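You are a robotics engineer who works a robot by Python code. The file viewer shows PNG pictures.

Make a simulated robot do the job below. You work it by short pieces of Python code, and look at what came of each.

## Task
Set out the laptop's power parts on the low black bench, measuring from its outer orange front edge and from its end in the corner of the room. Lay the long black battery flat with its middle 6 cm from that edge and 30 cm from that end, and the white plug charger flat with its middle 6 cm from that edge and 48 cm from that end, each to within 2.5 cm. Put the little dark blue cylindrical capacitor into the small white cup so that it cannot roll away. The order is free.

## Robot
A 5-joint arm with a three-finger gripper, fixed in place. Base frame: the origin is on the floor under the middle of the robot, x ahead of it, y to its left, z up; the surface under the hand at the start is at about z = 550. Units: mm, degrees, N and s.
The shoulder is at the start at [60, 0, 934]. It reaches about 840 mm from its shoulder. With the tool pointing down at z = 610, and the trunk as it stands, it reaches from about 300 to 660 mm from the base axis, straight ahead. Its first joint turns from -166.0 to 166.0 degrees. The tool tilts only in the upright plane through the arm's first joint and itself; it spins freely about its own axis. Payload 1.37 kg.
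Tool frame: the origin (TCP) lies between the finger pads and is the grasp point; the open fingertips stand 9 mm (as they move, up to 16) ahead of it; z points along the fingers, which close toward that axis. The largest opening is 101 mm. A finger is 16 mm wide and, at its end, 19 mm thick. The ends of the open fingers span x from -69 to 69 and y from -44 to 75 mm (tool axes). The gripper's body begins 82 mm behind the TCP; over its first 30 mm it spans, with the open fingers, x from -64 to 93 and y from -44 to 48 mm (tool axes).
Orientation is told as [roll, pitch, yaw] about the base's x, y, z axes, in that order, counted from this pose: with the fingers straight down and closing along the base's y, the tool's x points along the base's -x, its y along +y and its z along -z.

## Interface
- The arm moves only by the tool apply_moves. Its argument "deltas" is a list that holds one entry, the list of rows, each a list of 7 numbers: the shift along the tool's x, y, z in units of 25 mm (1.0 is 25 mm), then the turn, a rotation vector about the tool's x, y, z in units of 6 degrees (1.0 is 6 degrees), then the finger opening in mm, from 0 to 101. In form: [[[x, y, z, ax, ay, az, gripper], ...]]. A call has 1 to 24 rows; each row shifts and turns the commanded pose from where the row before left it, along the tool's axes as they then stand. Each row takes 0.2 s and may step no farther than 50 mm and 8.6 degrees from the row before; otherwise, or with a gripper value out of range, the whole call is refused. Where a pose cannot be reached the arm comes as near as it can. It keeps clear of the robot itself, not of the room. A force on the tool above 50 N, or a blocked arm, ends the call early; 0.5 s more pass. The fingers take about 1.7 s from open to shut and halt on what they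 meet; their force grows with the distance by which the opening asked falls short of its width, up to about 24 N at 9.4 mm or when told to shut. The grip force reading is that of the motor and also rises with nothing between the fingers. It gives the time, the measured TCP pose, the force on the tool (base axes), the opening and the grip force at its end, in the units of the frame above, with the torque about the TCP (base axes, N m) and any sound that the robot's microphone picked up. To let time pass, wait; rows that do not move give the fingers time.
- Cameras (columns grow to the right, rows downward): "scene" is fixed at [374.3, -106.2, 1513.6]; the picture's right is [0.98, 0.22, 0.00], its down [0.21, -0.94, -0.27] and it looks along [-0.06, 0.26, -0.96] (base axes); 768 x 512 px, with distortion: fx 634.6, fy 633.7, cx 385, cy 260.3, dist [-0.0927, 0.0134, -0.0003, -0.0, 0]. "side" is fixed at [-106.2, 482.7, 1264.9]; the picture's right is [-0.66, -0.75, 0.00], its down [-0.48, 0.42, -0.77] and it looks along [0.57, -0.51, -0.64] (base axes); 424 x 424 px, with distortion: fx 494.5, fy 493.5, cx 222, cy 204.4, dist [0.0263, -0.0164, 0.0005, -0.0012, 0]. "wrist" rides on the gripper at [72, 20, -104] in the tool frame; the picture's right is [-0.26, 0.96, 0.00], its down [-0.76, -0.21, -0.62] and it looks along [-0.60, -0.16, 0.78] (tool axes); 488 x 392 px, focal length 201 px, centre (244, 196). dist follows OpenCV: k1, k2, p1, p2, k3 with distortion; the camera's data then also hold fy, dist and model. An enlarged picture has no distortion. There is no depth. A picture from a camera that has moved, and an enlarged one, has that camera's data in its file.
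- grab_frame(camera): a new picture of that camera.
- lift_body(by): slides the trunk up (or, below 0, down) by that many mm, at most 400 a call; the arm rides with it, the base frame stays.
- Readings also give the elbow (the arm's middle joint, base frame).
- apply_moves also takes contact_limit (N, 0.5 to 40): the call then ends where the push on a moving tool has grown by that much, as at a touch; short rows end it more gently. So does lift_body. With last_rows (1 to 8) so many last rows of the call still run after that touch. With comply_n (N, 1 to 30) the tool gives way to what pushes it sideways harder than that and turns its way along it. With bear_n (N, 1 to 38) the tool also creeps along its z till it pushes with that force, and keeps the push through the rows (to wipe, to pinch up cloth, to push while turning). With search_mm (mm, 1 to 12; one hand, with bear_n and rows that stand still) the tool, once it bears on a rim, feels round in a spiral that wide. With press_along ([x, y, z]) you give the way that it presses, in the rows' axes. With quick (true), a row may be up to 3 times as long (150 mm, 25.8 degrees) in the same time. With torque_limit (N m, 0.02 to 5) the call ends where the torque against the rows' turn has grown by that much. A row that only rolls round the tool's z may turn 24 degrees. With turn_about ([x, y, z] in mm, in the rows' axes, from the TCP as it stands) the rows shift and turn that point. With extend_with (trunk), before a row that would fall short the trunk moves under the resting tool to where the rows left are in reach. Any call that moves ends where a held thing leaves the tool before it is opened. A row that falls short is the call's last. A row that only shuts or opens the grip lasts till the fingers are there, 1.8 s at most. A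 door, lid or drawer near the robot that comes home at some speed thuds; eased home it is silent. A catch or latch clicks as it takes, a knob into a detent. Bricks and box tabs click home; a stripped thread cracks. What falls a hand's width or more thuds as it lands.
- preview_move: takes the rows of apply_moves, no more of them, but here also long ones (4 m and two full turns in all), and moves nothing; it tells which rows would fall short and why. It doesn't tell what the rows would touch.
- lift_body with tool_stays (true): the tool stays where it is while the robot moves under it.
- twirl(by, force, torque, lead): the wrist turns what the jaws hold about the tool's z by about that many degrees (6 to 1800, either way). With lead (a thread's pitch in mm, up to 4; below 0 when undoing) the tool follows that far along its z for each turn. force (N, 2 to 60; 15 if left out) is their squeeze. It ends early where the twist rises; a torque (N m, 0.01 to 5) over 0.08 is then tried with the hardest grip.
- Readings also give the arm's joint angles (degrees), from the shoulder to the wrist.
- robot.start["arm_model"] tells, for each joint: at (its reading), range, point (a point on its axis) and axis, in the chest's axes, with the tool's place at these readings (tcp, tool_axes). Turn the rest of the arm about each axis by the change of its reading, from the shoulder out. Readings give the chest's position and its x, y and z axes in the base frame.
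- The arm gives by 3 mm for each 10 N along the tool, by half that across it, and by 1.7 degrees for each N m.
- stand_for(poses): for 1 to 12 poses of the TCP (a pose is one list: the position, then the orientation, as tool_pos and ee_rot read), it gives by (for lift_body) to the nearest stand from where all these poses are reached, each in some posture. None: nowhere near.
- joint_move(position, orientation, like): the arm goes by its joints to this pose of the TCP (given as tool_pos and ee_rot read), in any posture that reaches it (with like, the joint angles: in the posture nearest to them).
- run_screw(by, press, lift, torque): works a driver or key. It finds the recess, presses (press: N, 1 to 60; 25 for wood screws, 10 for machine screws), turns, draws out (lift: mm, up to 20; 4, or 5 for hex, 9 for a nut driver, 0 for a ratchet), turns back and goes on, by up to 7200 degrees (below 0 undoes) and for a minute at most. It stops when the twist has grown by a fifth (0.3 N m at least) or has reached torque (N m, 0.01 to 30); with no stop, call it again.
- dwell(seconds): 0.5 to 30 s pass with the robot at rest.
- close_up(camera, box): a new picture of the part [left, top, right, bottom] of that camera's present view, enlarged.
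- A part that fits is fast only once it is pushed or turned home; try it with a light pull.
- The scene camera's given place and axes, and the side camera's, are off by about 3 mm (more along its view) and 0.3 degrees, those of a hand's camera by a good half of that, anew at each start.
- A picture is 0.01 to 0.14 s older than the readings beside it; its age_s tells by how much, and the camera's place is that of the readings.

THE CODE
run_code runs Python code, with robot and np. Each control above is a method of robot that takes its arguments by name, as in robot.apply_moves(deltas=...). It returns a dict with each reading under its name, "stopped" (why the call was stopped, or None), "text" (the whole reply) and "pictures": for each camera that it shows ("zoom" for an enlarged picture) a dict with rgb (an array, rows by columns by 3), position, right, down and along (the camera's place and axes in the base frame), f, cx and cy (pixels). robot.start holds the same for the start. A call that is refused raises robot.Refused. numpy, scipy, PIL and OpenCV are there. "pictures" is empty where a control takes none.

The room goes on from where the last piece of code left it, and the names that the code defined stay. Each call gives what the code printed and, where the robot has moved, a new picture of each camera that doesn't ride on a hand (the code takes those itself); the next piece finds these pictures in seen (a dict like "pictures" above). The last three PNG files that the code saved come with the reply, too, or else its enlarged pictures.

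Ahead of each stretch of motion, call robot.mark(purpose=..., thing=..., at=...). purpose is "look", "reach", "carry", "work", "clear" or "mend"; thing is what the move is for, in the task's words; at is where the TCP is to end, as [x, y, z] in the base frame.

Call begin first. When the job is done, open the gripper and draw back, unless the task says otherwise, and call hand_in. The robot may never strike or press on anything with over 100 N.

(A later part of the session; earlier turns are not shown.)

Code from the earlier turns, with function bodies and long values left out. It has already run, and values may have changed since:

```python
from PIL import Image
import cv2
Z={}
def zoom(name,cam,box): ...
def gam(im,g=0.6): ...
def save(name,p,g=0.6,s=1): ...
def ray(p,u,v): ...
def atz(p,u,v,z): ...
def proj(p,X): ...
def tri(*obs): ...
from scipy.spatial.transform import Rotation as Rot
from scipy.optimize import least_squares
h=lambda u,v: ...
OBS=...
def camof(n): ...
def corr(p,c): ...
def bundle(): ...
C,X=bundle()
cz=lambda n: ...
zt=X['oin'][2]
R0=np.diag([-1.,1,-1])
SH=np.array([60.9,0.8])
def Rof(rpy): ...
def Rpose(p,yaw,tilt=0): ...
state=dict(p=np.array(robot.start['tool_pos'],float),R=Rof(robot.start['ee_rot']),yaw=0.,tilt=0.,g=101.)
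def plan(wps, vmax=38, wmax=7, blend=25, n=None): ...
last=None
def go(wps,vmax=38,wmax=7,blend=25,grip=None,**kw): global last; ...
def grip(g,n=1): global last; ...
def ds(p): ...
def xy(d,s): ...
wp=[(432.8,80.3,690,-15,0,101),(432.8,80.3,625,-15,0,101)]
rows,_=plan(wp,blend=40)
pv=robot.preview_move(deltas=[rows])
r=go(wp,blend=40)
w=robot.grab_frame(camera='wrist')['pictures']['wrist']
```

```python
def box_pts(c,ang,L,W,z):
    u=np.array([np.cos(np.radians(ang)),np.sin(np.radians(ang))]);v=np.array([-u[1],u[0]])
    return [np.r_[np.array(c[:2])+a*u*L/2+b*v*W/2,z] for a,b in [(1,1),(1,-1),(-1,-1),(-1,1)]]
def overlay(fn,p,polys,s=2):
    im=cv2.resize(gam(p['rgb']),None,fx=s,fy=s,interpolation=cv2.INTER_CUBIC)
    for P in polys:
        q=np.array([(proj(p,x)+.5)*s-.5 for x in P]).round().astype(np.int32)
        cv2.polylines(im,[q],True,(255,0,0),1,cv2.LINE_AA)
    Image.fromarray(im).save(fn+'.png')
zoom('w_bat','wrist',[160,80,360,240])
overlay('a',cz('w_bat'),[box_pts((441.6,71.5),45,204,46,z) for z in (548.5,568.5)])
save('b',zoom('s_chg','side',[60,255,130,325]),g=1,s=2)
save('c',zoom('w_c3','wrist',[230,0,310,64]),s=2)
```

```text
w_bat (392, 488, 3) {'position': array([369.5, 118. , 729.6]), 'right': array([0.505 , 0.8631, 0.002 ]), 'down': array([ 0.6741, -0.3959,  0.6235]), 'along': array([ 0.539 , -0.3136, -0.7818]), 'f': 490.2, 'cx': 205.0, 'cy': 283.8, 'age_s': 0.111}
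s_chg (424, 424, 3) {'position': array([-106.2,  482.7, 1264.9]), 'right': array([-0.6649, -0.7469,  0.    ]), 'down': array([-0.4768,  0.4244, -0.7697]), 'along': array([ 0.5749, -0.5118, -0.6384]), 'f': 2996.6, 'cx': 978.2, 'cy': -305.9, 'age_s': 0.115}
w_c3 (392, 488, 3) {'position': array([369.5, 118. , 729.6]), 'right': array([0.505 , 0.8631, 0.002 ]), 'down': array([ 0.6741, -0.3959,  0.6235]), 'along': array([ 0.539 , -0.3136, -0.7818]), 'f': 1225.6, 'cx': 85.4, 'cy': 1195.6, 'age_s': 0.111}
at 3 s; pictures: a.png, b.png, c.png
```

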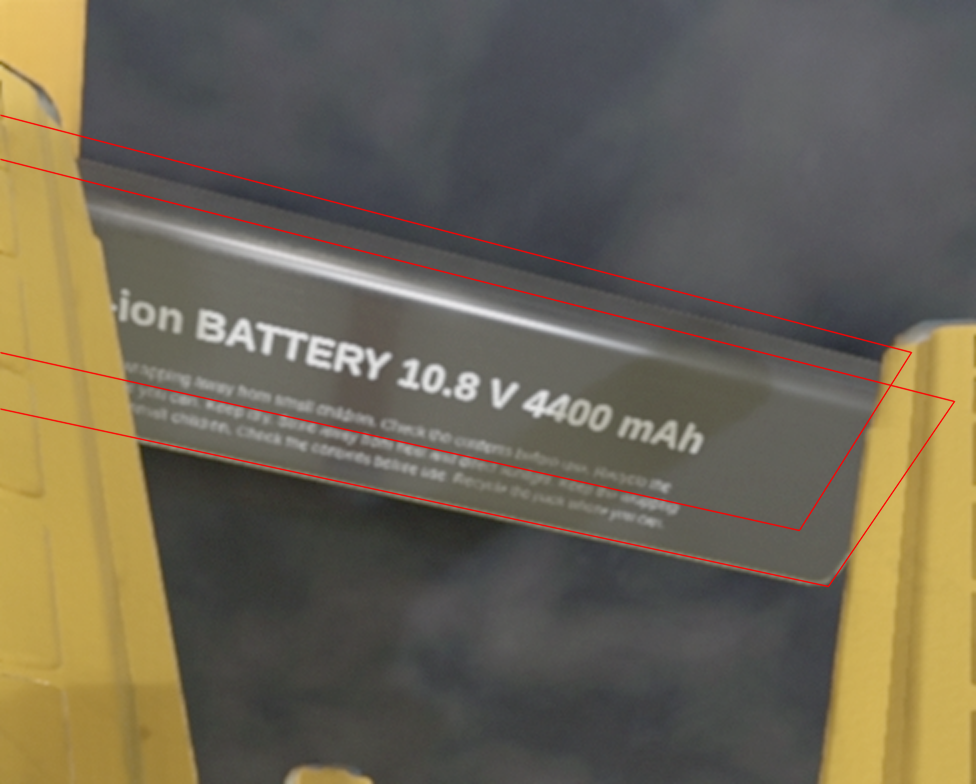

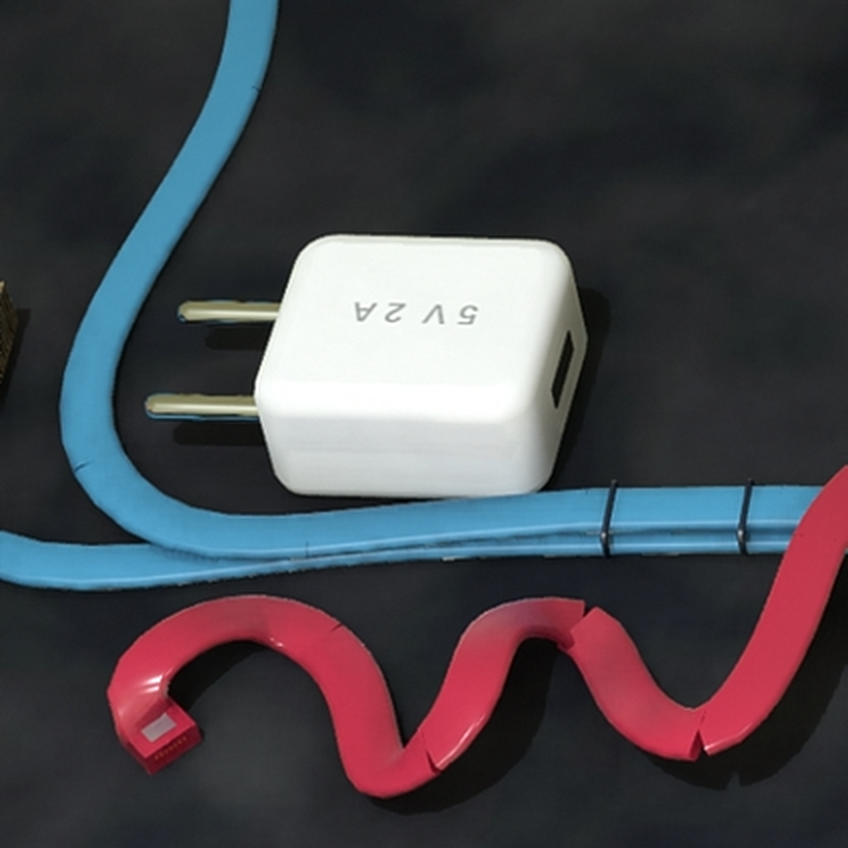

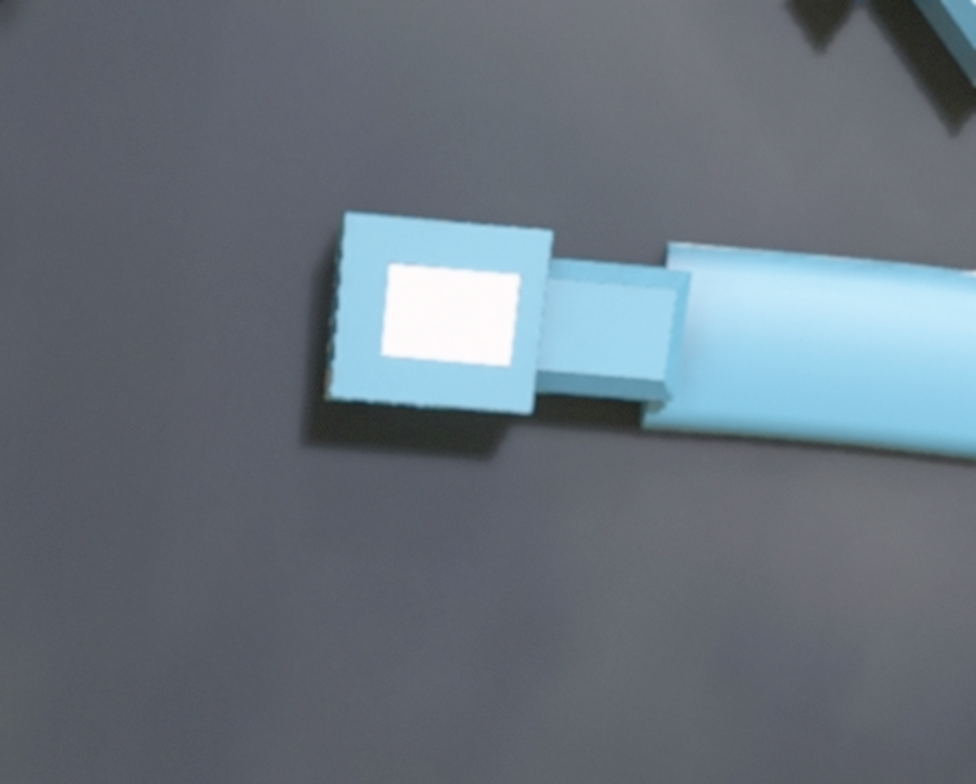

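```python
OBS['conn3'].append(('w_c3',*h(450,315)))
OBS['txt'].append(('s_chg',*h(415,313)))
OBS['h']=[('bat',513,143),('w_con',*h(416,608))]
OBS['cap'].append(('w_1',*h(915,473)))
C,X=bundle()
robot.mark(purpose='reach',thing='long black battery',at=[432.6,80.2,567])
r=go([(432.6,80.2,567,-15,0,101)],vmax=20)
if not r['stopped'] and abs(r['contact_force'][2])<4:
    grip(0)
w=robot.grab_frame(camera='wrist')['pictures']['wrist'];Z['w_2']=w
save('a',w,s=2)
save('b',zoom('s_b','side',[130,180,260,310]),s=2)
```

```text
[[ 0.1   0.48 -3.3  -0.   -0.03 -0.19]
 [-0.25  0.06  0.44  0.08 -0.11 -0.03]
 [-0.61  0.05  0.76 -0.25 -0.02 -0.06]] 9.048921502734597
cap [666.5 245.  569. ]
conn [638.1 211.6 554.6]
conn2 [365.4 162.8 555. ]
conn3 [373.2 132.8 554.4]
conn4 [696.2 320.6 554.6]
oin [255.4 169.7 546.2]
oout [234.3 148.2 545.7]
fan [ 621.5 -135.4  557.4]
fan2 [621.9 -91.7 558.3]
p1 [532.9 287.4 560.4]
p2 [546.5 274.  560.6]
txt [511.1 250.9 572.9]
h [482.3 115.2 567.6]
5 rows; aim [432.6  80.2 567. ]
time: 4.5
tool_pos: [436.0, 81.4, 567.8]
ee_rot: [0.0, -0.1, -15.0]
contact_force: [-0.2, -0.6, 0.9]
torque: [0.0, -0.01, -0.01]
finger_gap: 98.3
gripper_force: 0.2
joint angles: [-12.1, 62.4, 0.0, 110.5, 0.0, 6.9, 27.0]
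elbow: [368.6, 65.1, 1060.6]
joints allow a turn about the tool's z of: [140.0, -200.0]
trunk travel left (down, up): [-333.0, 257.0]
chest position: [0.3, 0.9, 934.7]
chest axes: [[1.0, 0.0, -0.0002], [0.0, 1.0, -0.001], [0.0002, 0.001, 1.0]]
time: 6.5
tool_pos: [435.6, 81.4, 567.5]
ee_rot: [0.0, 0.0, -15.0]
contact_force: [0.5, -0.4, 0.0]
mean force: [0.19, 0.14, 0.19]
torque: [0.05, 0.04, 0.0]
finger_gap: 62.0
gripper_force: 22.6
joint angles: [-12.1, 62.4, 0.0, 110.5, 0.0, 7.0, 27.0]
elbow: [369.9, 66.2, 1059.4]
joints allow a turn about the tool's z of: [140.0, -200.0]
trunk travel left (down, up): [-333.0, 257.0]
chest position: [0.4, 0.9, 934.7]
chest axes: [[1.0, 0.0, -0.0003], [0.0, 1.0, -0.001], [0.0003, 0.001, 1.0]]
s_b (424, 424, 3) {'position': array([-106.2,  482.7, 1264.9]), 'right': array([-0.6649, -0.7469,  0.    ]), 'down': array([-0.4768,  0.4244, -0.7697]), 'along': array([ 0.5749, -0.5118, -0.6384]), 'f': 1612.1, 'cx': 299.6, 'cy': 79.6, 'age_s': 0.127}
at 7 s; pictures: scene, side, a.png, b.png
```

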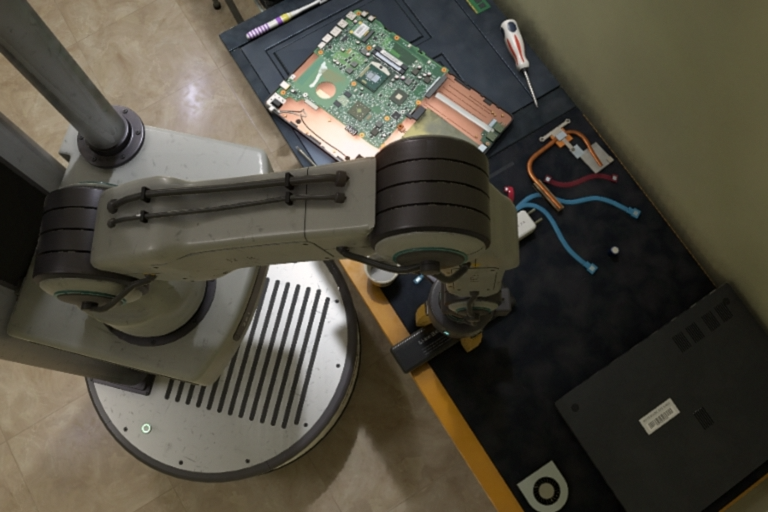

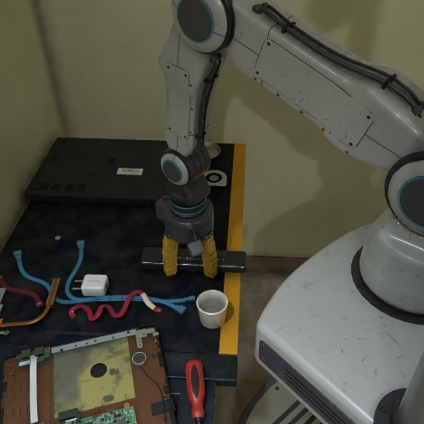

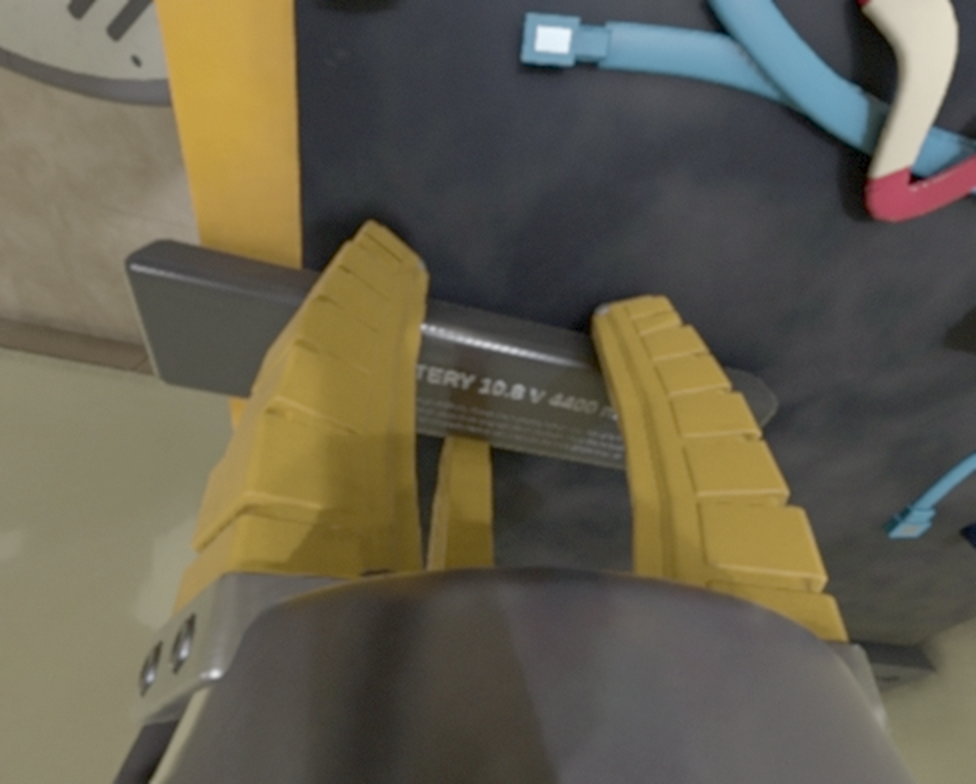

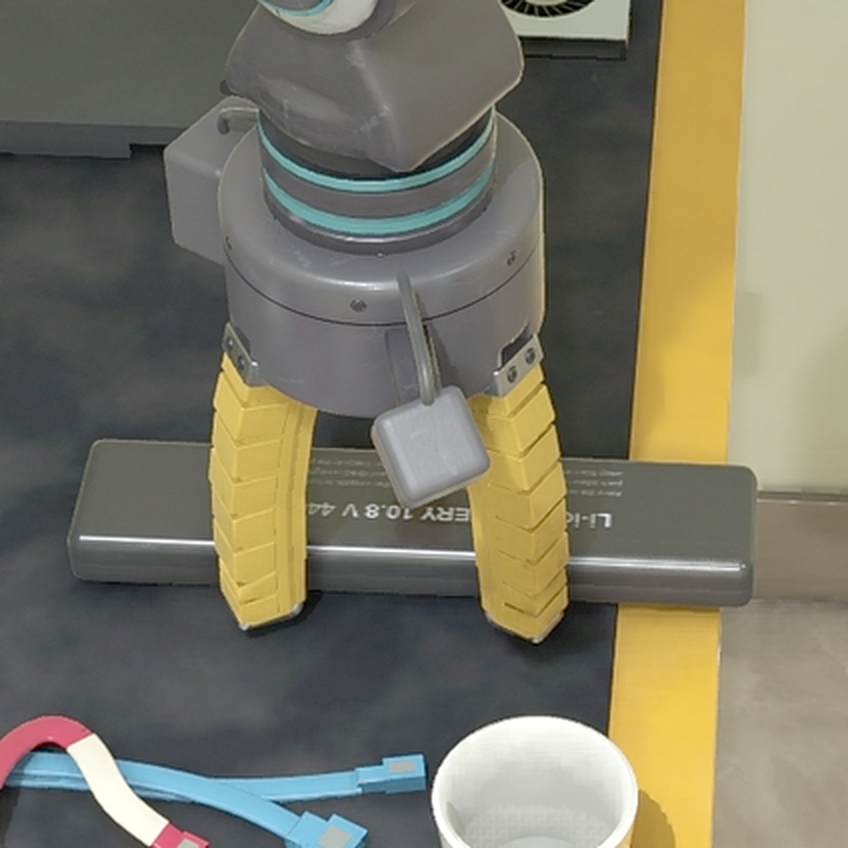

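```python
zt=546.5
print('far outer',atz(cz('s_end'),357,88,zt),ds(atz(cz('s_end'),357,88,zt)),ds(atz(cz('s_end'),84,81,zt)))
print('edge',[ds(x) for x in (atz(cz('cup'),127,209,zt),atz(cz('fan'),0,76,zt),atz(cz('fan'),276,511,zt),atz(cz('s_end'),344,423,zt))])
print('fan',ds(X['fan2']),ds(atz(cz('fan'),350,378,558)))
print('cover corner',ds(atz(cz('fan'),503,22,560)))
print('L now',atz(cz('s_b'),*h(609,521),568),'L before',atz(cz('s_cup'),272,77,568))
pts=[atz(cz('bat'),u,v,562) for u,v in [(110,340),(582,42),(653,149),(178,451)]]
print(np.mean(pts,0))
overlay('a',cz('w_2'),[box_pts((441.6,73),45,204,45,z) for z in (549.5,566)])
overlay('b',cz('s_b'),[box_pts((441.6,73),45,204,45,z) for z in (549.5,566)])
```

```text
far outer [ 692.75376563 -310.19619662  546.5       ] [ 1.5 -6.7] [157.4  -5. ]
edge [array([  1.6, 641.3]), array([  0.4, 339.6]), array([  0.8, 175.2]), array([  1. , 285.4])]
fan [105.8 197.9] [ 43.9 198. ]
cover corner [153.8 263.9]
L now [396.31168064  34.4036003  568.        ] L before [398.59663016  32.25496733 568.        ]
[444.44829765  70.19332802 562.        ]
at 7 s; pictures: a.png, b.png
```

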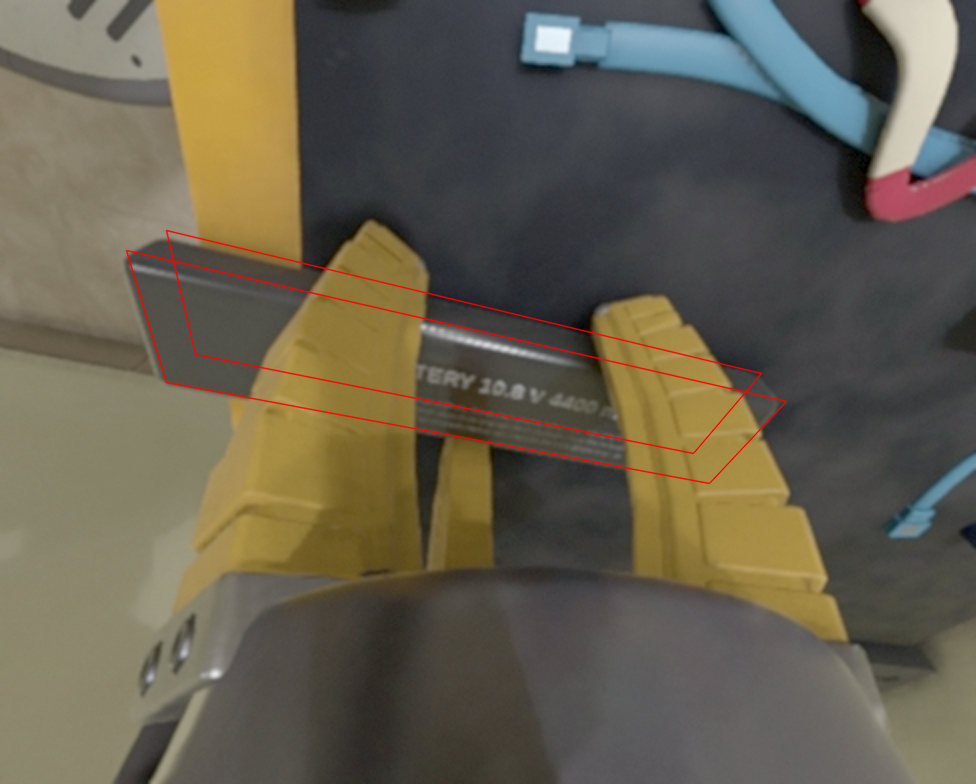

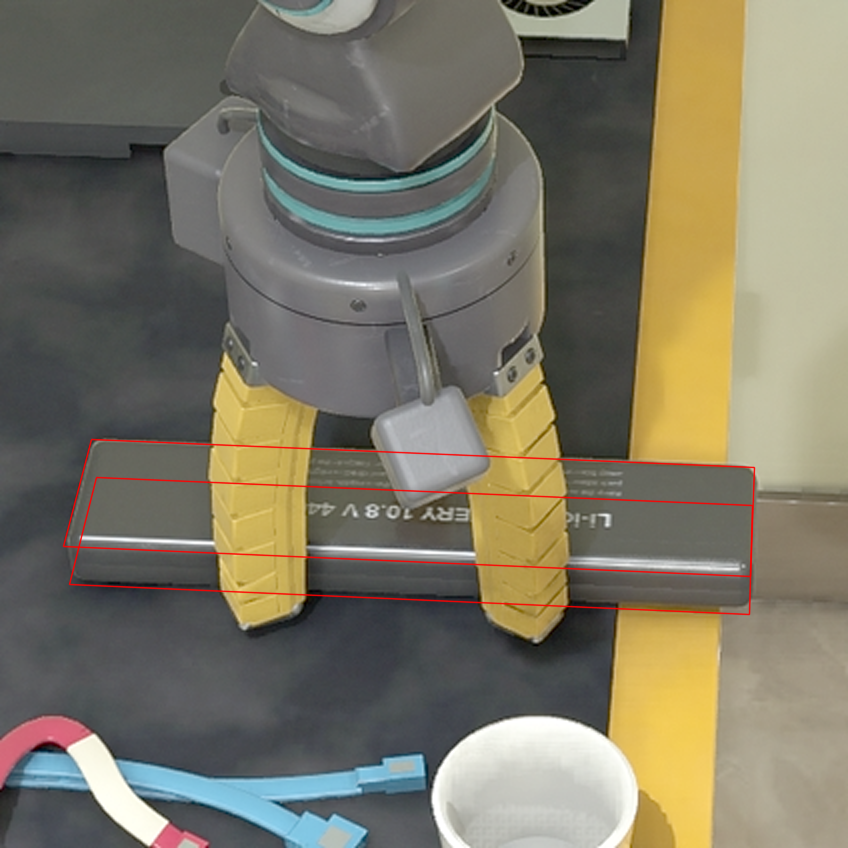

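```python
def sync():
    state['p']=np.array(last['tool_pos'],float);state['R']=Rof(last['ee_rot'])
sync()
T=xy(61,307)-np.array([-8.8,-6]);print(T)
robot.mark(purpose='carry',thing='long black battery',at=[float(T[0]),float(T[1]),567.5])
r=go([(435.6,81.4,622,-15,0,0),(*T,622,-105,0,0),(*T,588,-105,0,0)],vmax=25,wmax=7.5,blend=25)
w=robot.grab_frame(camera='wrist')['pictures']['wrist'];Z['w_3']=w
save('a',w,s=2)
save('b',zoom('b2','scene',[410,330,620,512]))
save('c',zoom('s_b2','side',[150,140,280,270]),s=2)
```

```text
[521.85173183 -40.28470452]
17 rows; aim [521.9 -40.3 588. ]
time: 10.2
tool_pos: [520.8, -42.1, 590.6]
ee_rot: [0.0, 0.1, -105.1]
contact_force: [0.6, 0.5, 0.2]
torque: [0.01, -0.01, 0.0]
finger_gap: 53.5
gripper_force: 2.6
joint angles: [5.1, 64.2, 0.0, 90.7, 0.0, 25.0, 100.0]
elbow: [376.5, -28.9, 1051.3]
joints allow a turn about the tool's z of: [70.0, -270.0]
trunk travel left (down, up): [-333.0, 257.0]
chest position: [0.5, 0.5, 934.7]
chest axes: [[1.0, 0.0, -0.0004], [0.0, 1.0, -0.0006], [0.0004, 0.0006, 1.0]]
stopped in row 17: the held thing left the tool; the commanded pose is now the measured one
b2 (512, 768, 3) {'position': array([ 374.3, -106.2, 1513.6]), 'right': array([0.9756, 0.2196, 0.    ]), 'down': array([ 0.2117, -0.9404, -0.2662]), 'along': array([-0.0585,  0.2597, -0.9639]), 'f': 1715.5, 'cx': 23.4, 'cy': -189.1, 'age_s': 0.141}
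s_b2 (424, 424, 3) {'position': array([-106.2,  482.7, 1264.9]), 'right': array([-0.6649, -0.7469,  0.    ]), 'down': array([-0.4768,  0.4244, -0.7697]), 'along': array([ 0.5749, -0.5118, -0.6384]), 'f': 1610.0, 'cx': 234.5, 'cy': 210.0, 'age_s': 0.135}
at 11 s; pictures: scene, side, a.png, b.png, c.png
```

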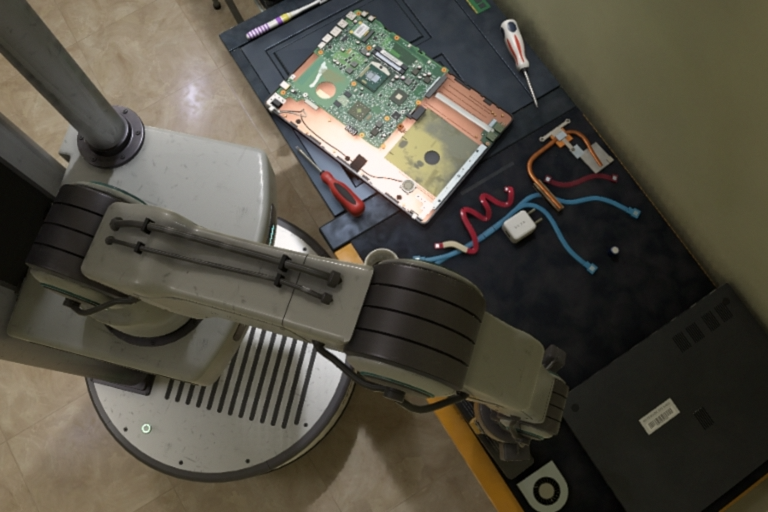

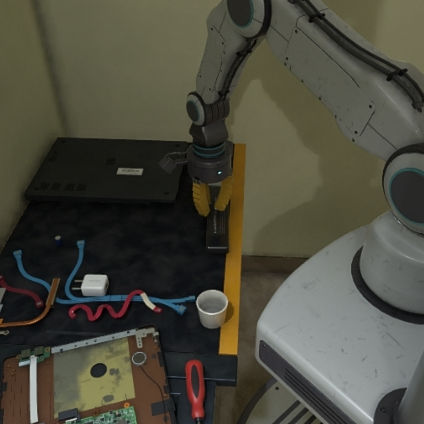

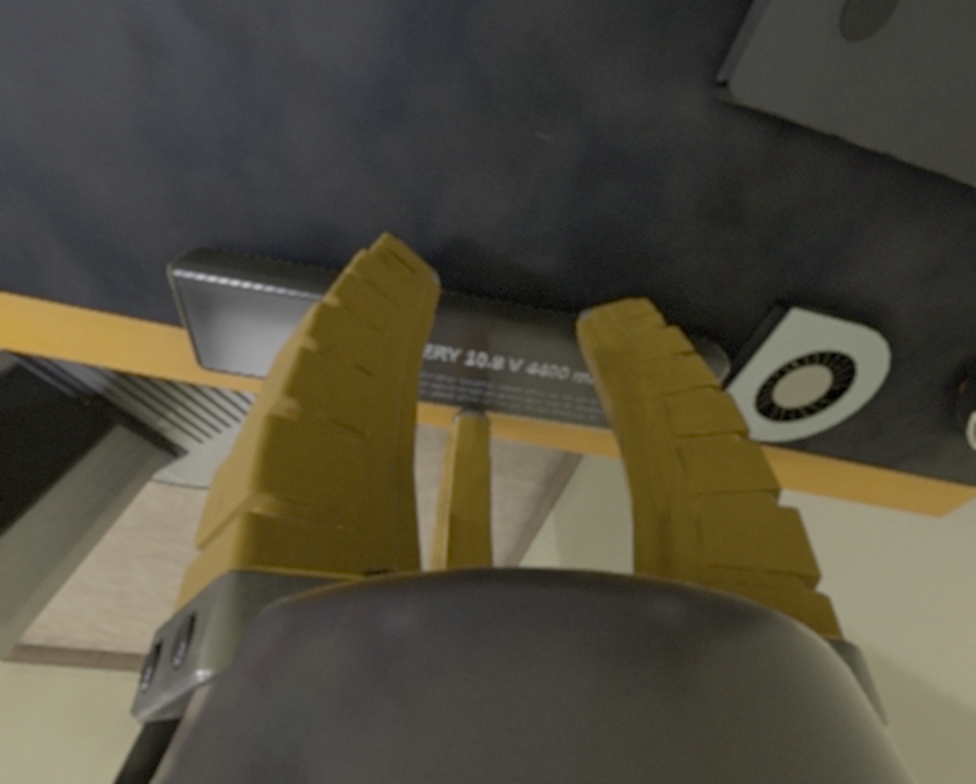

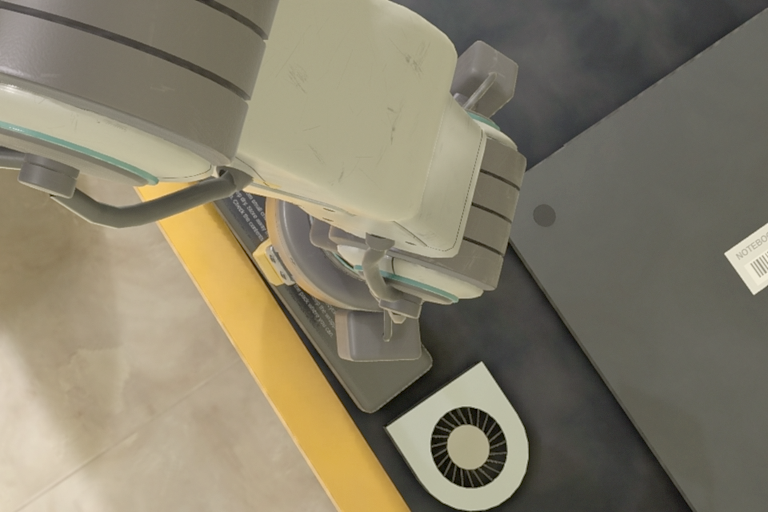

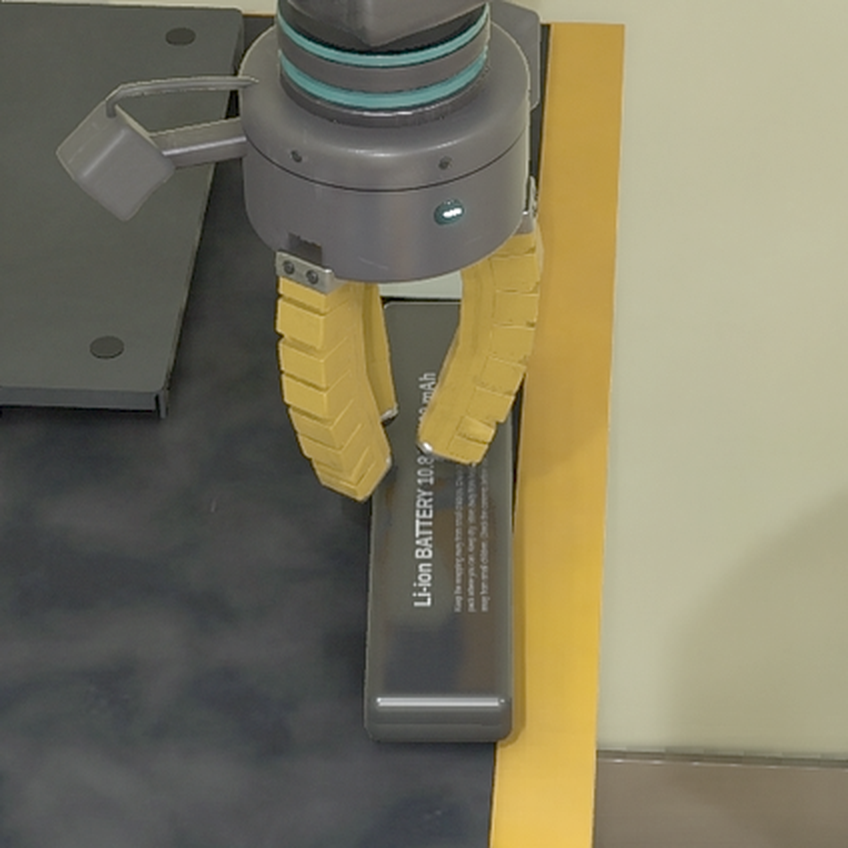

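```python
save('a',zoom('w_end','wrist',[368,170,488,290]),s=2)
save('b',zoom('s_b3','side',[180,180,260,260]),s=2)
w=robot.grab_frame(camera='wrist');print(w['text']);Z['w_4']=w['pictures']['wrist']
save('c',Z['w_4'],s=2)
L=atz(cz('s_b2'),*h(423,603),568);H=atz(cz('s_b2'),*h(430,374),568)
print('L',L,ds(L),'h',H,ds(H))
print('orig L,h',ds([398.6,32.3]),ds(X['h']),'centre',ds([444.4,70.2]))
print([ds(atz(cz('b2'),u,v,564)) for u,v in [(368,416),(435,366)]])
print([ds(atz(cz('s_b2'),*h(u,v),549)) for u,v in [(364,741),(513,744)]])
print('fan',ds(atz(cz('b2'),483,362,558.3)))
```

```text
w_end (392, 488, 3) {'position': array([560. ,  23. , 696.2]), 'right': array([ 0.8622, -0.5065,  0.0016]), 'down': array([-0.3975, -0.6746,  0.622 ]), 'along': array([-0.314 , -0.5369, -0.783 ]), 'f': 656.3, 'cx': -309.1, 'cy': 84.9, 'age_s': 0.131}
s_b3 (424, 424, 3) {'position': array([-106.2,  482.7, 1264.9]), 'right': array([-0.6649, -0.7469,  0.    ]), 'down': array([-0.4768,  0.4244, -0.7697]), 'along': array([ 0.5749, -0.5118, -0.6384]), 'f': 2617.7, 'cx': 222.5, 'cy': 129.3, 'age_s': 0.135}
taken
L [466.53841489  -4.42747815 568.        ] [ 57.7 369.5] h [552.71354478 -82.36599909 568.        ] [ 63.5 253.4]
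orig L,h [ 35.6 443.5] [153.4 442.9] centre [ 94.8 437.9]
[array([ 38.1, 208.8]), array([ 82.5, 210.4])]
[array([ 73.2, 413.1]), array([ 26.9, 411.6])]
fan [106.3 197.5]
at 11 s; pictures: a.png, b.png, c.png
```

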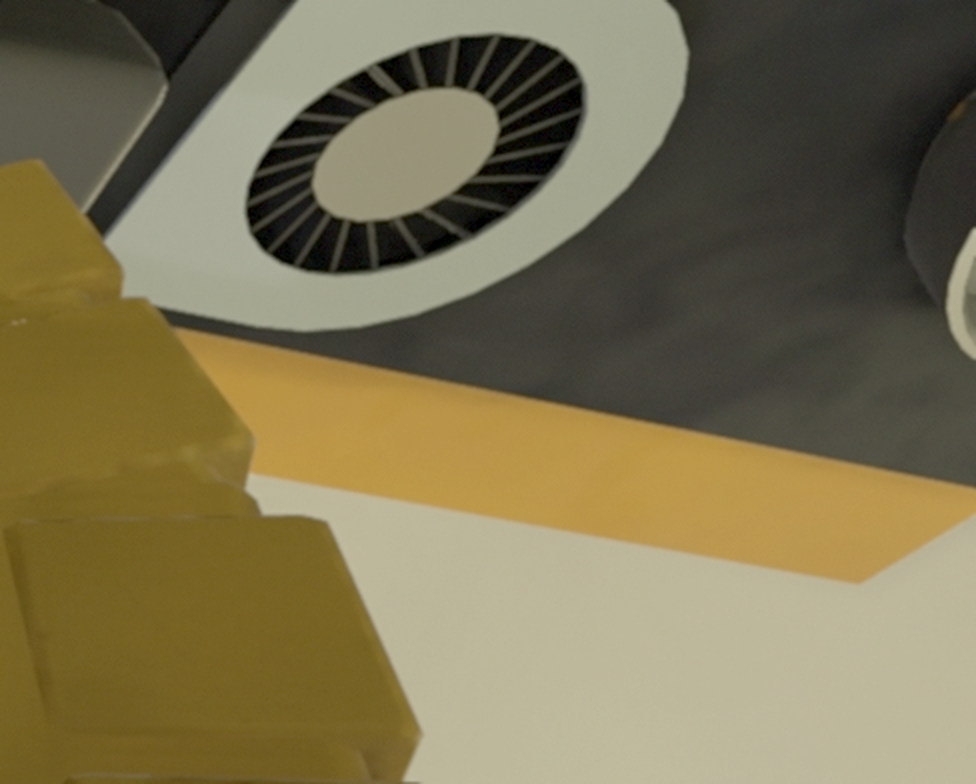

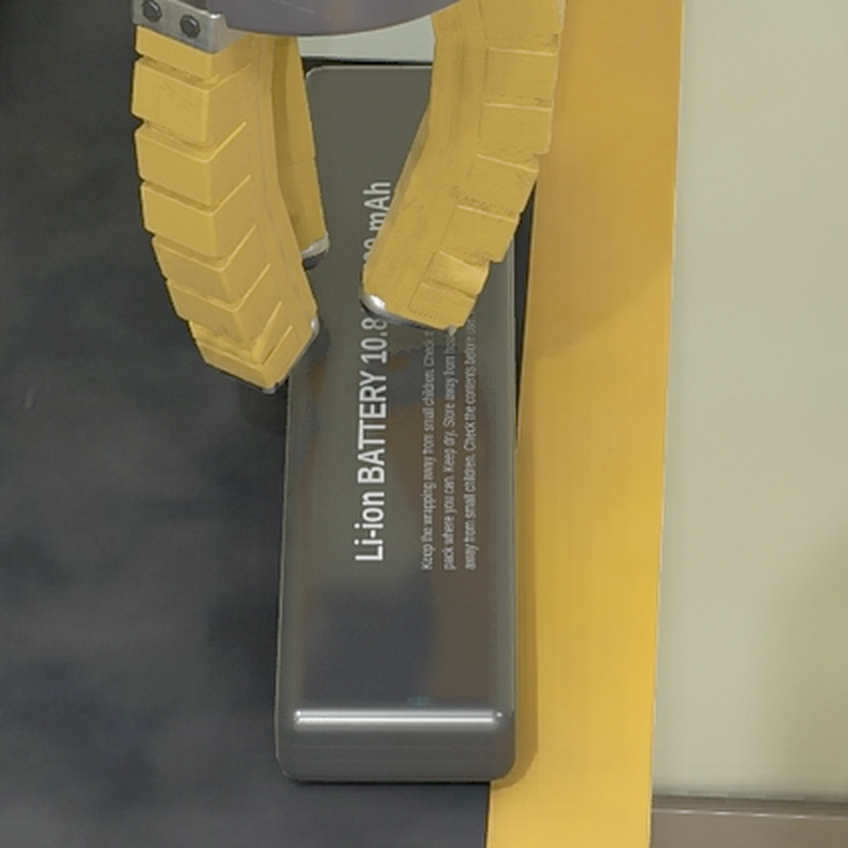

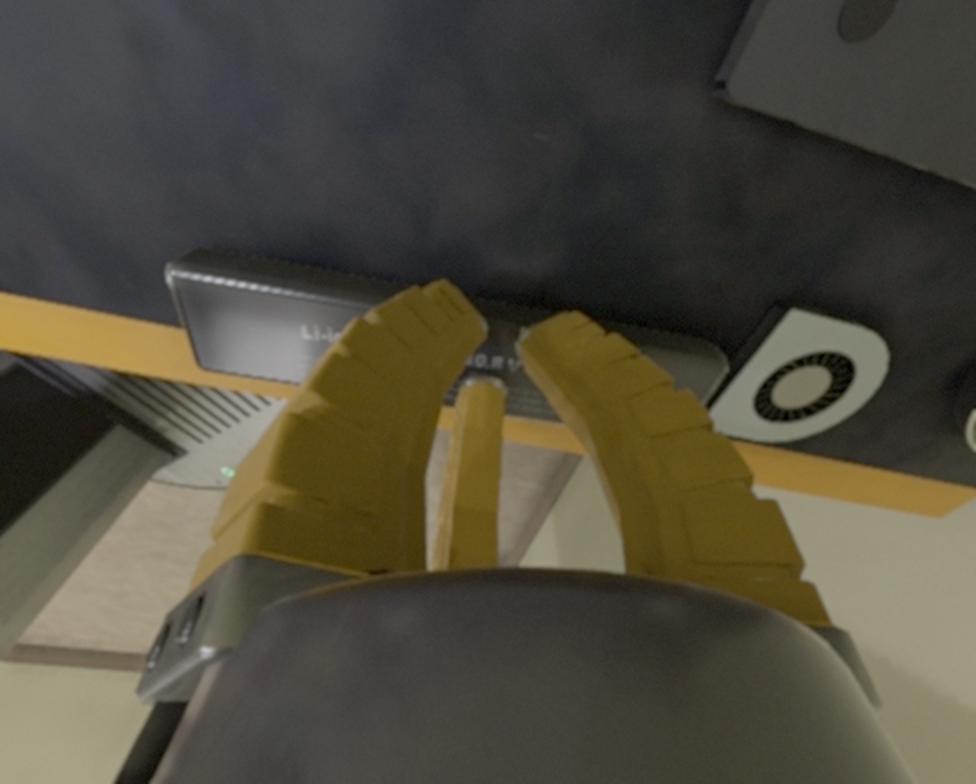

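```python
OBS['far']=[('s_end',357,88),('w_end',*h(862,583))]
OBS['fan'].append(('w_end',*h(408,156)))
C,X=bundle()
print('far',ds(X['far']),'oout',ds(X['oout']))
print([ds(atz(cz('b2'),u,v,564)) for u,v in [(368,416),(435,366)]])
print([ds(atz(cz('s_b2'),*h(u,v),549)) for u,v in [(364,741),(513,744)]])
save('a',zoom('w_tip','wrist',[195,130,305,218]),s=2)
save('b',zoom('s_tip','side',[193,192,230,229]),s=2)
```

```text
[[-0.14  0.78 -3.52 -0.06 -0.06 -0.16]
 [-0.53  0.46  0.42  0.17 -0.   -0.1 ]
 [-2.1   0.28  0.84 -0.24 -0.06 -0.06]] 11.005869348137558
cap [665.8 243.2 569.3]
conn [637.3 209.8 555.1]
conn2 [364.8 161.2 555.7]
conn3 [372.6 131.2 555.1]
conn4 [695.6 318.6 554.8]
oin [254.9 168.1 546.9]
oout [233.8 146.6 546.4]
fan [ 620.3 -136.9  559.4]
fan2 [620.8 -93.3 559.8]
p1 [532.2 285.6 560.8]
p2 [545.8 272.2 561. ]
txt [510.4 249.1 573.4]
h [481.6 113.5 568.2]
far [ 693.2 -313.4  547. ]
far [-0.5 -9.3] oout [-1.000e-01  6.408e+02]
[array([ 36.5, 208.2]), array([ 80.9, 209.8])]
[array([ 71.6, 411.4]), array([ 25.2, 409.9])]
w_tip (392, 488, 3) {'position': array([560. ,  23. , 696.2]), 'right': array([ 0.8622, -0.5065,  0.0016]), 'down': array([-0.3975, -0.6746,  0.622 ]), 'along': array([-0.314 , -0.5369, -0.783 ]), 'f': 891.3, 'cx': 217.4, 'cy': 293.6, 'age_s': 0.131}
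s_tip (424, 424, 3) {'position': array([-106.2,  482.7, 1264.9]), 'right': array([-0.6649, -0.7469,  0.    ]), 'down': array([-0.4768,  0.4244, -0.7697]), 'along': array([ 0.5749, -0.5118, -0.6384]), 'f': 5667.8, 'cx': 331.8, 'cy': 141.9, 'age_s': 0.135}
at 11 s; pictures: a.png, b.png
```

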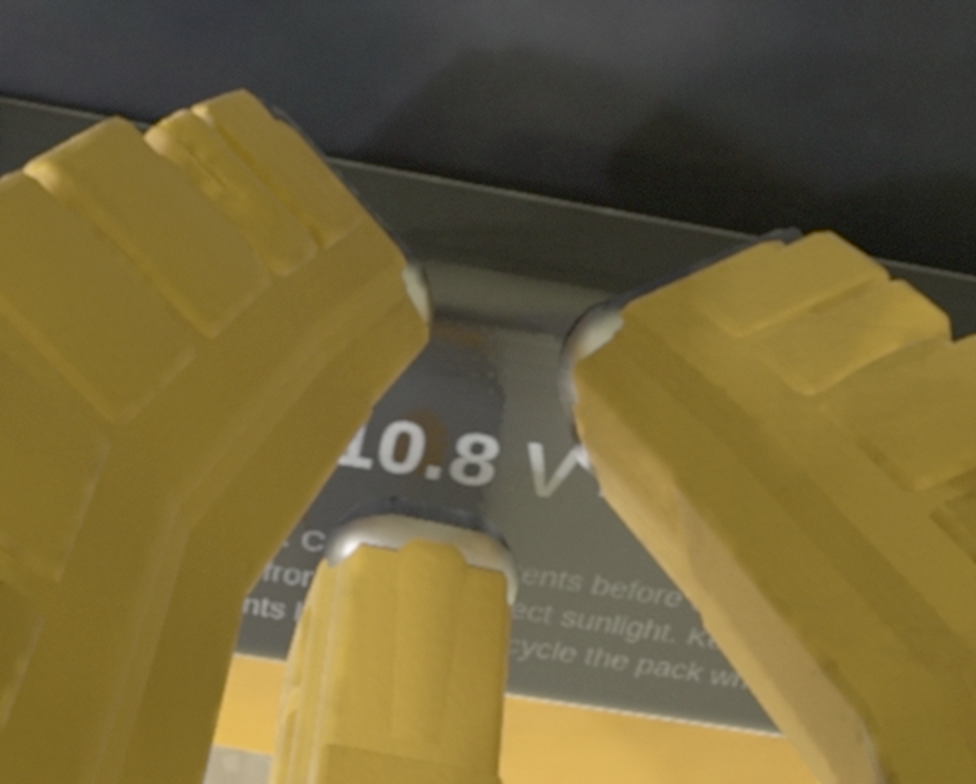

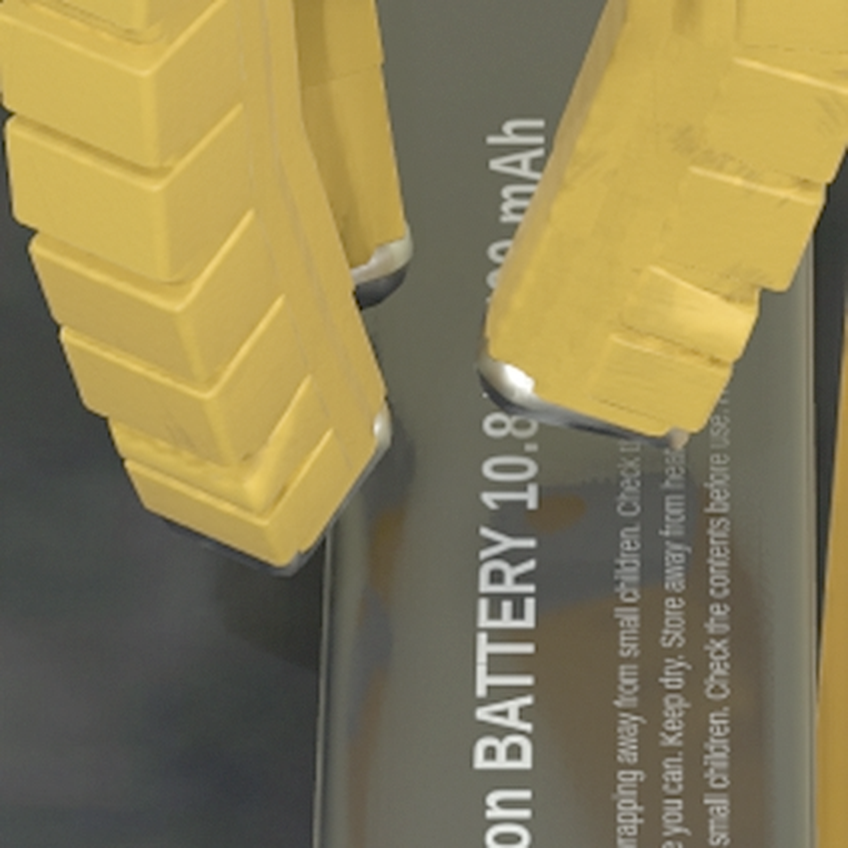

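```python
save('a',zoom('s_far','side',[195,135,255,195]),s=2)
save('b',zoom('w_cov','wrist',[340,0,488,119]),s=2)
save('c',zoom('w_bl','wrist',[70,110,190,206]),s=2)
```

```text
s_far (424, 424, 3) {'position': array([-106.2,  482.7, 1264.9]), 'right': array([-0.6649, -0.7469,  0.    ]), 'down': array([-0.4768,  0.4244, -0.7697]), 'along': array([ 0.5749, -0.5118, -0.6384]), 'f': 3489.1, 'cx': 190.6, 'cy': 490.6, 'age_s': 0.135}
w_cov (392, 488, 3) {'position': array([560. ,  23. , 696.2]), 'right': array([ 0.8622, -0.5065,  0.0016]), 'down': array([-0.3975, -0.6746,  0.622 ]), 'along': array([-0.314 , -0.5369, -0.783 ]), 'f': 661.8, 'cx': -315.8, 'cy': 645.6, 'age_s': 0.131}
w_bl (392, 488, 3) {'position': array([560. ,  23. , 696.2]), 'right': array([ 0.8622, -0.5065,  0.0016]), 'down': array([-0.3975, -0.6746,  0.622 ]), 'along': array([-0.314 , -0.5369, -0.783 ]), 'f': 817.1, 'cx': 707.6, 'cy': 350.5, 'age_s': 0.131}
at 11 s; pictures: a.png, b.png, c.png
```

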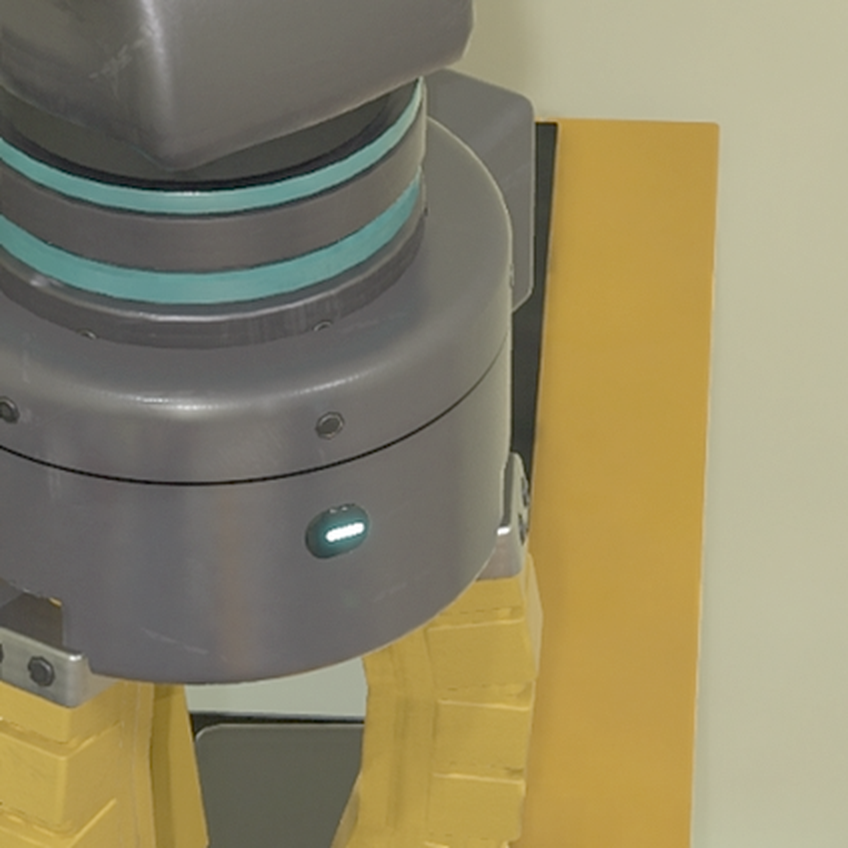

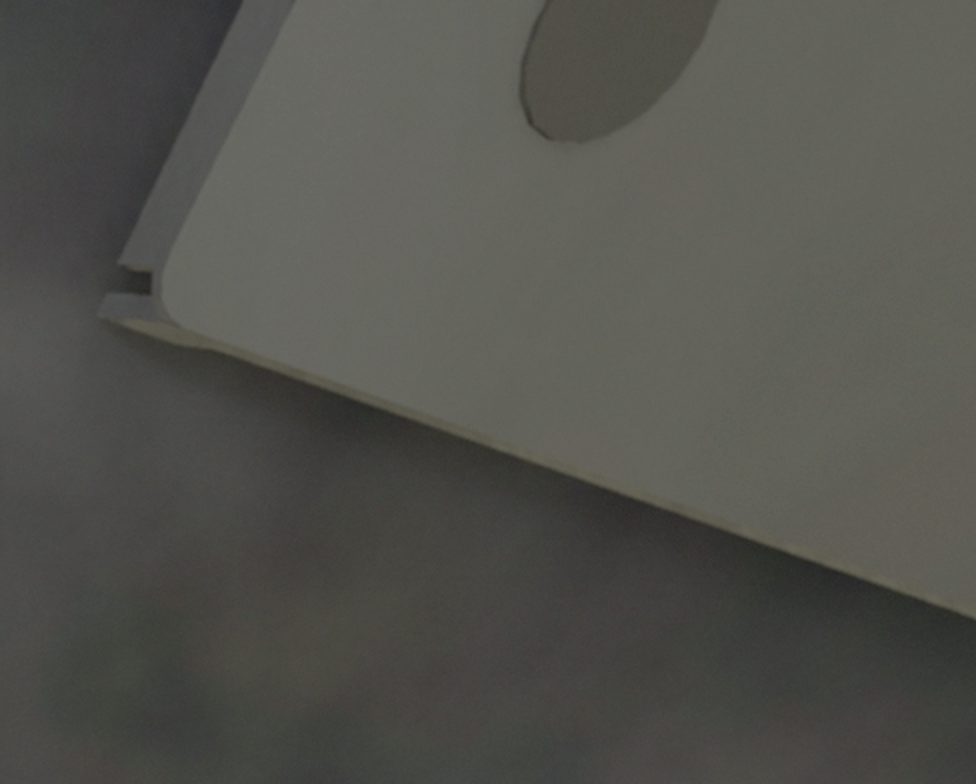

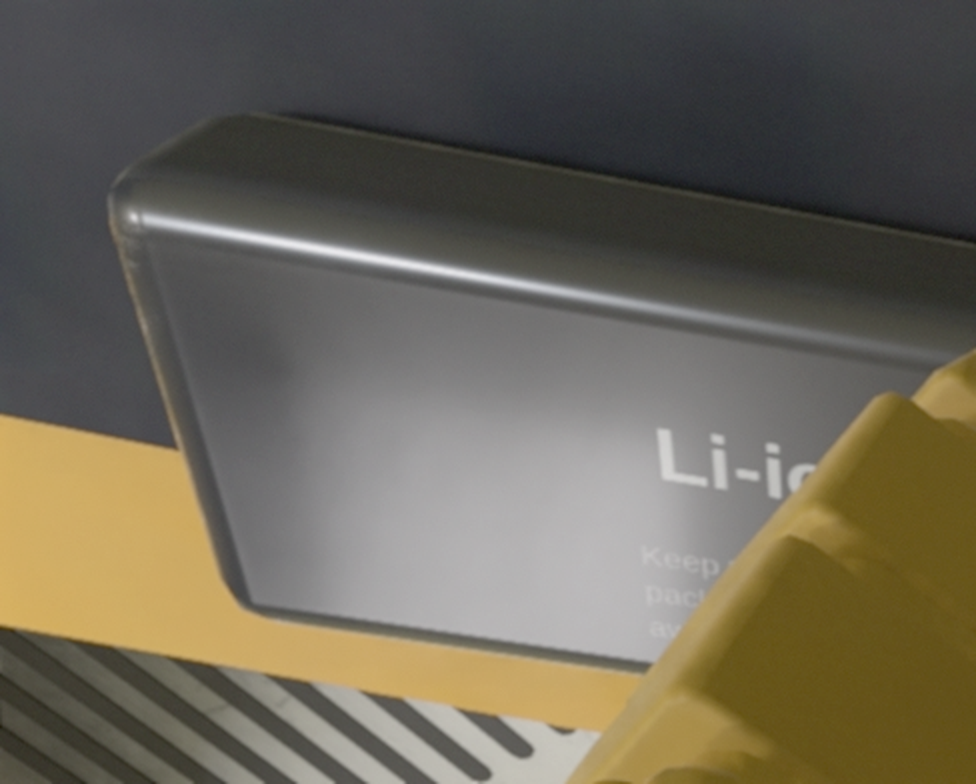

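```python
OBS['far']=[('s_far',*h(719,123)),('w_end',*h(862,583))]
OBS['L']=[('w_bl',*h(668,479)),('s_b3',*h(379,558))]
OBS['dot']=[('w_tip',*h(435,471)),('s_tip',*h(526,453))]
OBS['fan2']=[('fan',503,273),('s_end',140,283),('w_4',*h(792,307))]
OBS['foot']=[('fan',602,39),('s_b2',*h(106,347))]
OBS['dot0']=[('bat',403,217),('w_bat',*h(450,392))]
def posekey(n): return tuple(np.round(Z[n]['position']/3).astype(int))
def bundle2():
    names=list(OBS)
    X0=[tri(*[(Z[n],u,v) for n,u,v in OBS[k]])[0] for k in names]
    keys=sorted({posekey(n) for k in names for n,_,_ in OBS[k] if camof(n)==2});m=len(keys)
    sig=np.array([[2,2,4,.25,.25,.25],[2,2,4,.25,.25,.25],[1.3,1.3,2,.17,.17,.17]]+[[.5,.5,.5,.08,.08,.08]]*m);N=6*(3+m)
    def f(x):
        C=x[:N].reshape(-1,6);X=x[N:].reshape(-1,3);r=list((C/sig).ravel())
        for k,Xi in zip(names,X):
            for n,u,v in OBS[k]:
                c=C[camof(n)]+(C[3+keys.index(posekey(n))] if camof(n)==2 else 0)
                p=corr(Z[n],c);o,d=ray(p,u,v);t=(Xi-o)@d;e=(Xi-o)-d*t
                r+=list(e/np.hypot(0.2,0.8*t/p['f']))
        D=dict(zip(names,X));r.append((D['far'][2]-D['oout'][2])/0.4);r.append((D['dot'][2]-D['dot0'][2])/0.3)
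        return np.array(r)
    s=least_squares(f,np.r_[np.zeros(N),np.ravel(X0)])
    C=s.x[:N].reshape(-1,6);X=dict(zip(names,s.x[N:].reshape(-1,3)))
    print(C.round(2),s.cost)
    for k in names: print(k,X[k].round(1),ds(X[k]))
    cov=np.linalg.inv(s.jac.T@s.jac);g=np.zeros(len(s.x));e=np.array([1,-1,0])/2**.5
    i,j=N+3*names.index('far'),N+3*names.index('dot');g[i:i+3]=e;g[j:j+3]=-e
    print('dot to end',g@s.x,'+-',np.sqrt(g@cov@g))
    return C,X
C,X=bundle2()
pts=[atz(cz('bat'),u,v,562) for u,v in [(110,340),(582,42),(653,149),(178,451)]]
print('orig centre',ds(np.mean(pts,0)),'orig dot',ds(X['dot0']))
```

```text
[[-0.13  0.52 -4.25 -0.1  -0.1  -0.1 ]
 [ 0.23  0.04  0.42  0.11  0.01 -0.04]
 [-2.66 -0.11  0.78 -0.15 -0.1   0.03]
 [ 0.09  0.17  0.06 -0.05  0.03 -0.02]
 [-0.28  0.1  -0.06 -0.01 -0.02 -0.02]
 [-0.21 -0.28  0.04  0.02 -0.03  0.04]] 12.90696448016355
cap [665.9 242.5 568.3] [373.3 403.1]
conn [637.3 209.2 554.1] [329.5 399.8]
conn2 [364.3 160.6 554.8] [102.1 558.5]
conn3 [372.  130.7 554.3] [ 86.4 531.9]
conn4 [695.6 318.  553.9] [447.7 435.5]
oin [254.4 167.8 546.1] [ 29.4 641.3]
oout [233.3 146.3 545.4] [ -0.7 641. ]
fan [ 620.4 -138.   557.4] [ 72.  166.2]
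fan2 [620.9 -94.3 557.8] [103.3 196.8]
p1 [532.  285.  559.9] [308.7 527.8]
p2 [545.6 271.6 560.1] [308.8 508.7]
txt [510.3 248.7 572.5] [267.6 517.5]
h [481.3 112.9 567.2] [151.1 442. ]
far [ 692.9 -314.8  545.4] [ -1.7 -10. ]
L [462.2  -6.6 569.7] [ 53.2 371. ]
dot [512.7 -51.4 568.8] [ 57.1 303.6]
foot [640.2 -12.2 565.4] [175.  241.2]
dot0 [447.5  77.4 568.7] [102.1 440.8]
dot to end 313.59539450097395 +- 1.959283040731289
orig centre [ 92.4 437. ] orig dot [102.1 440.8]
at 11 s; pictures: none, as the robot has not moved
```

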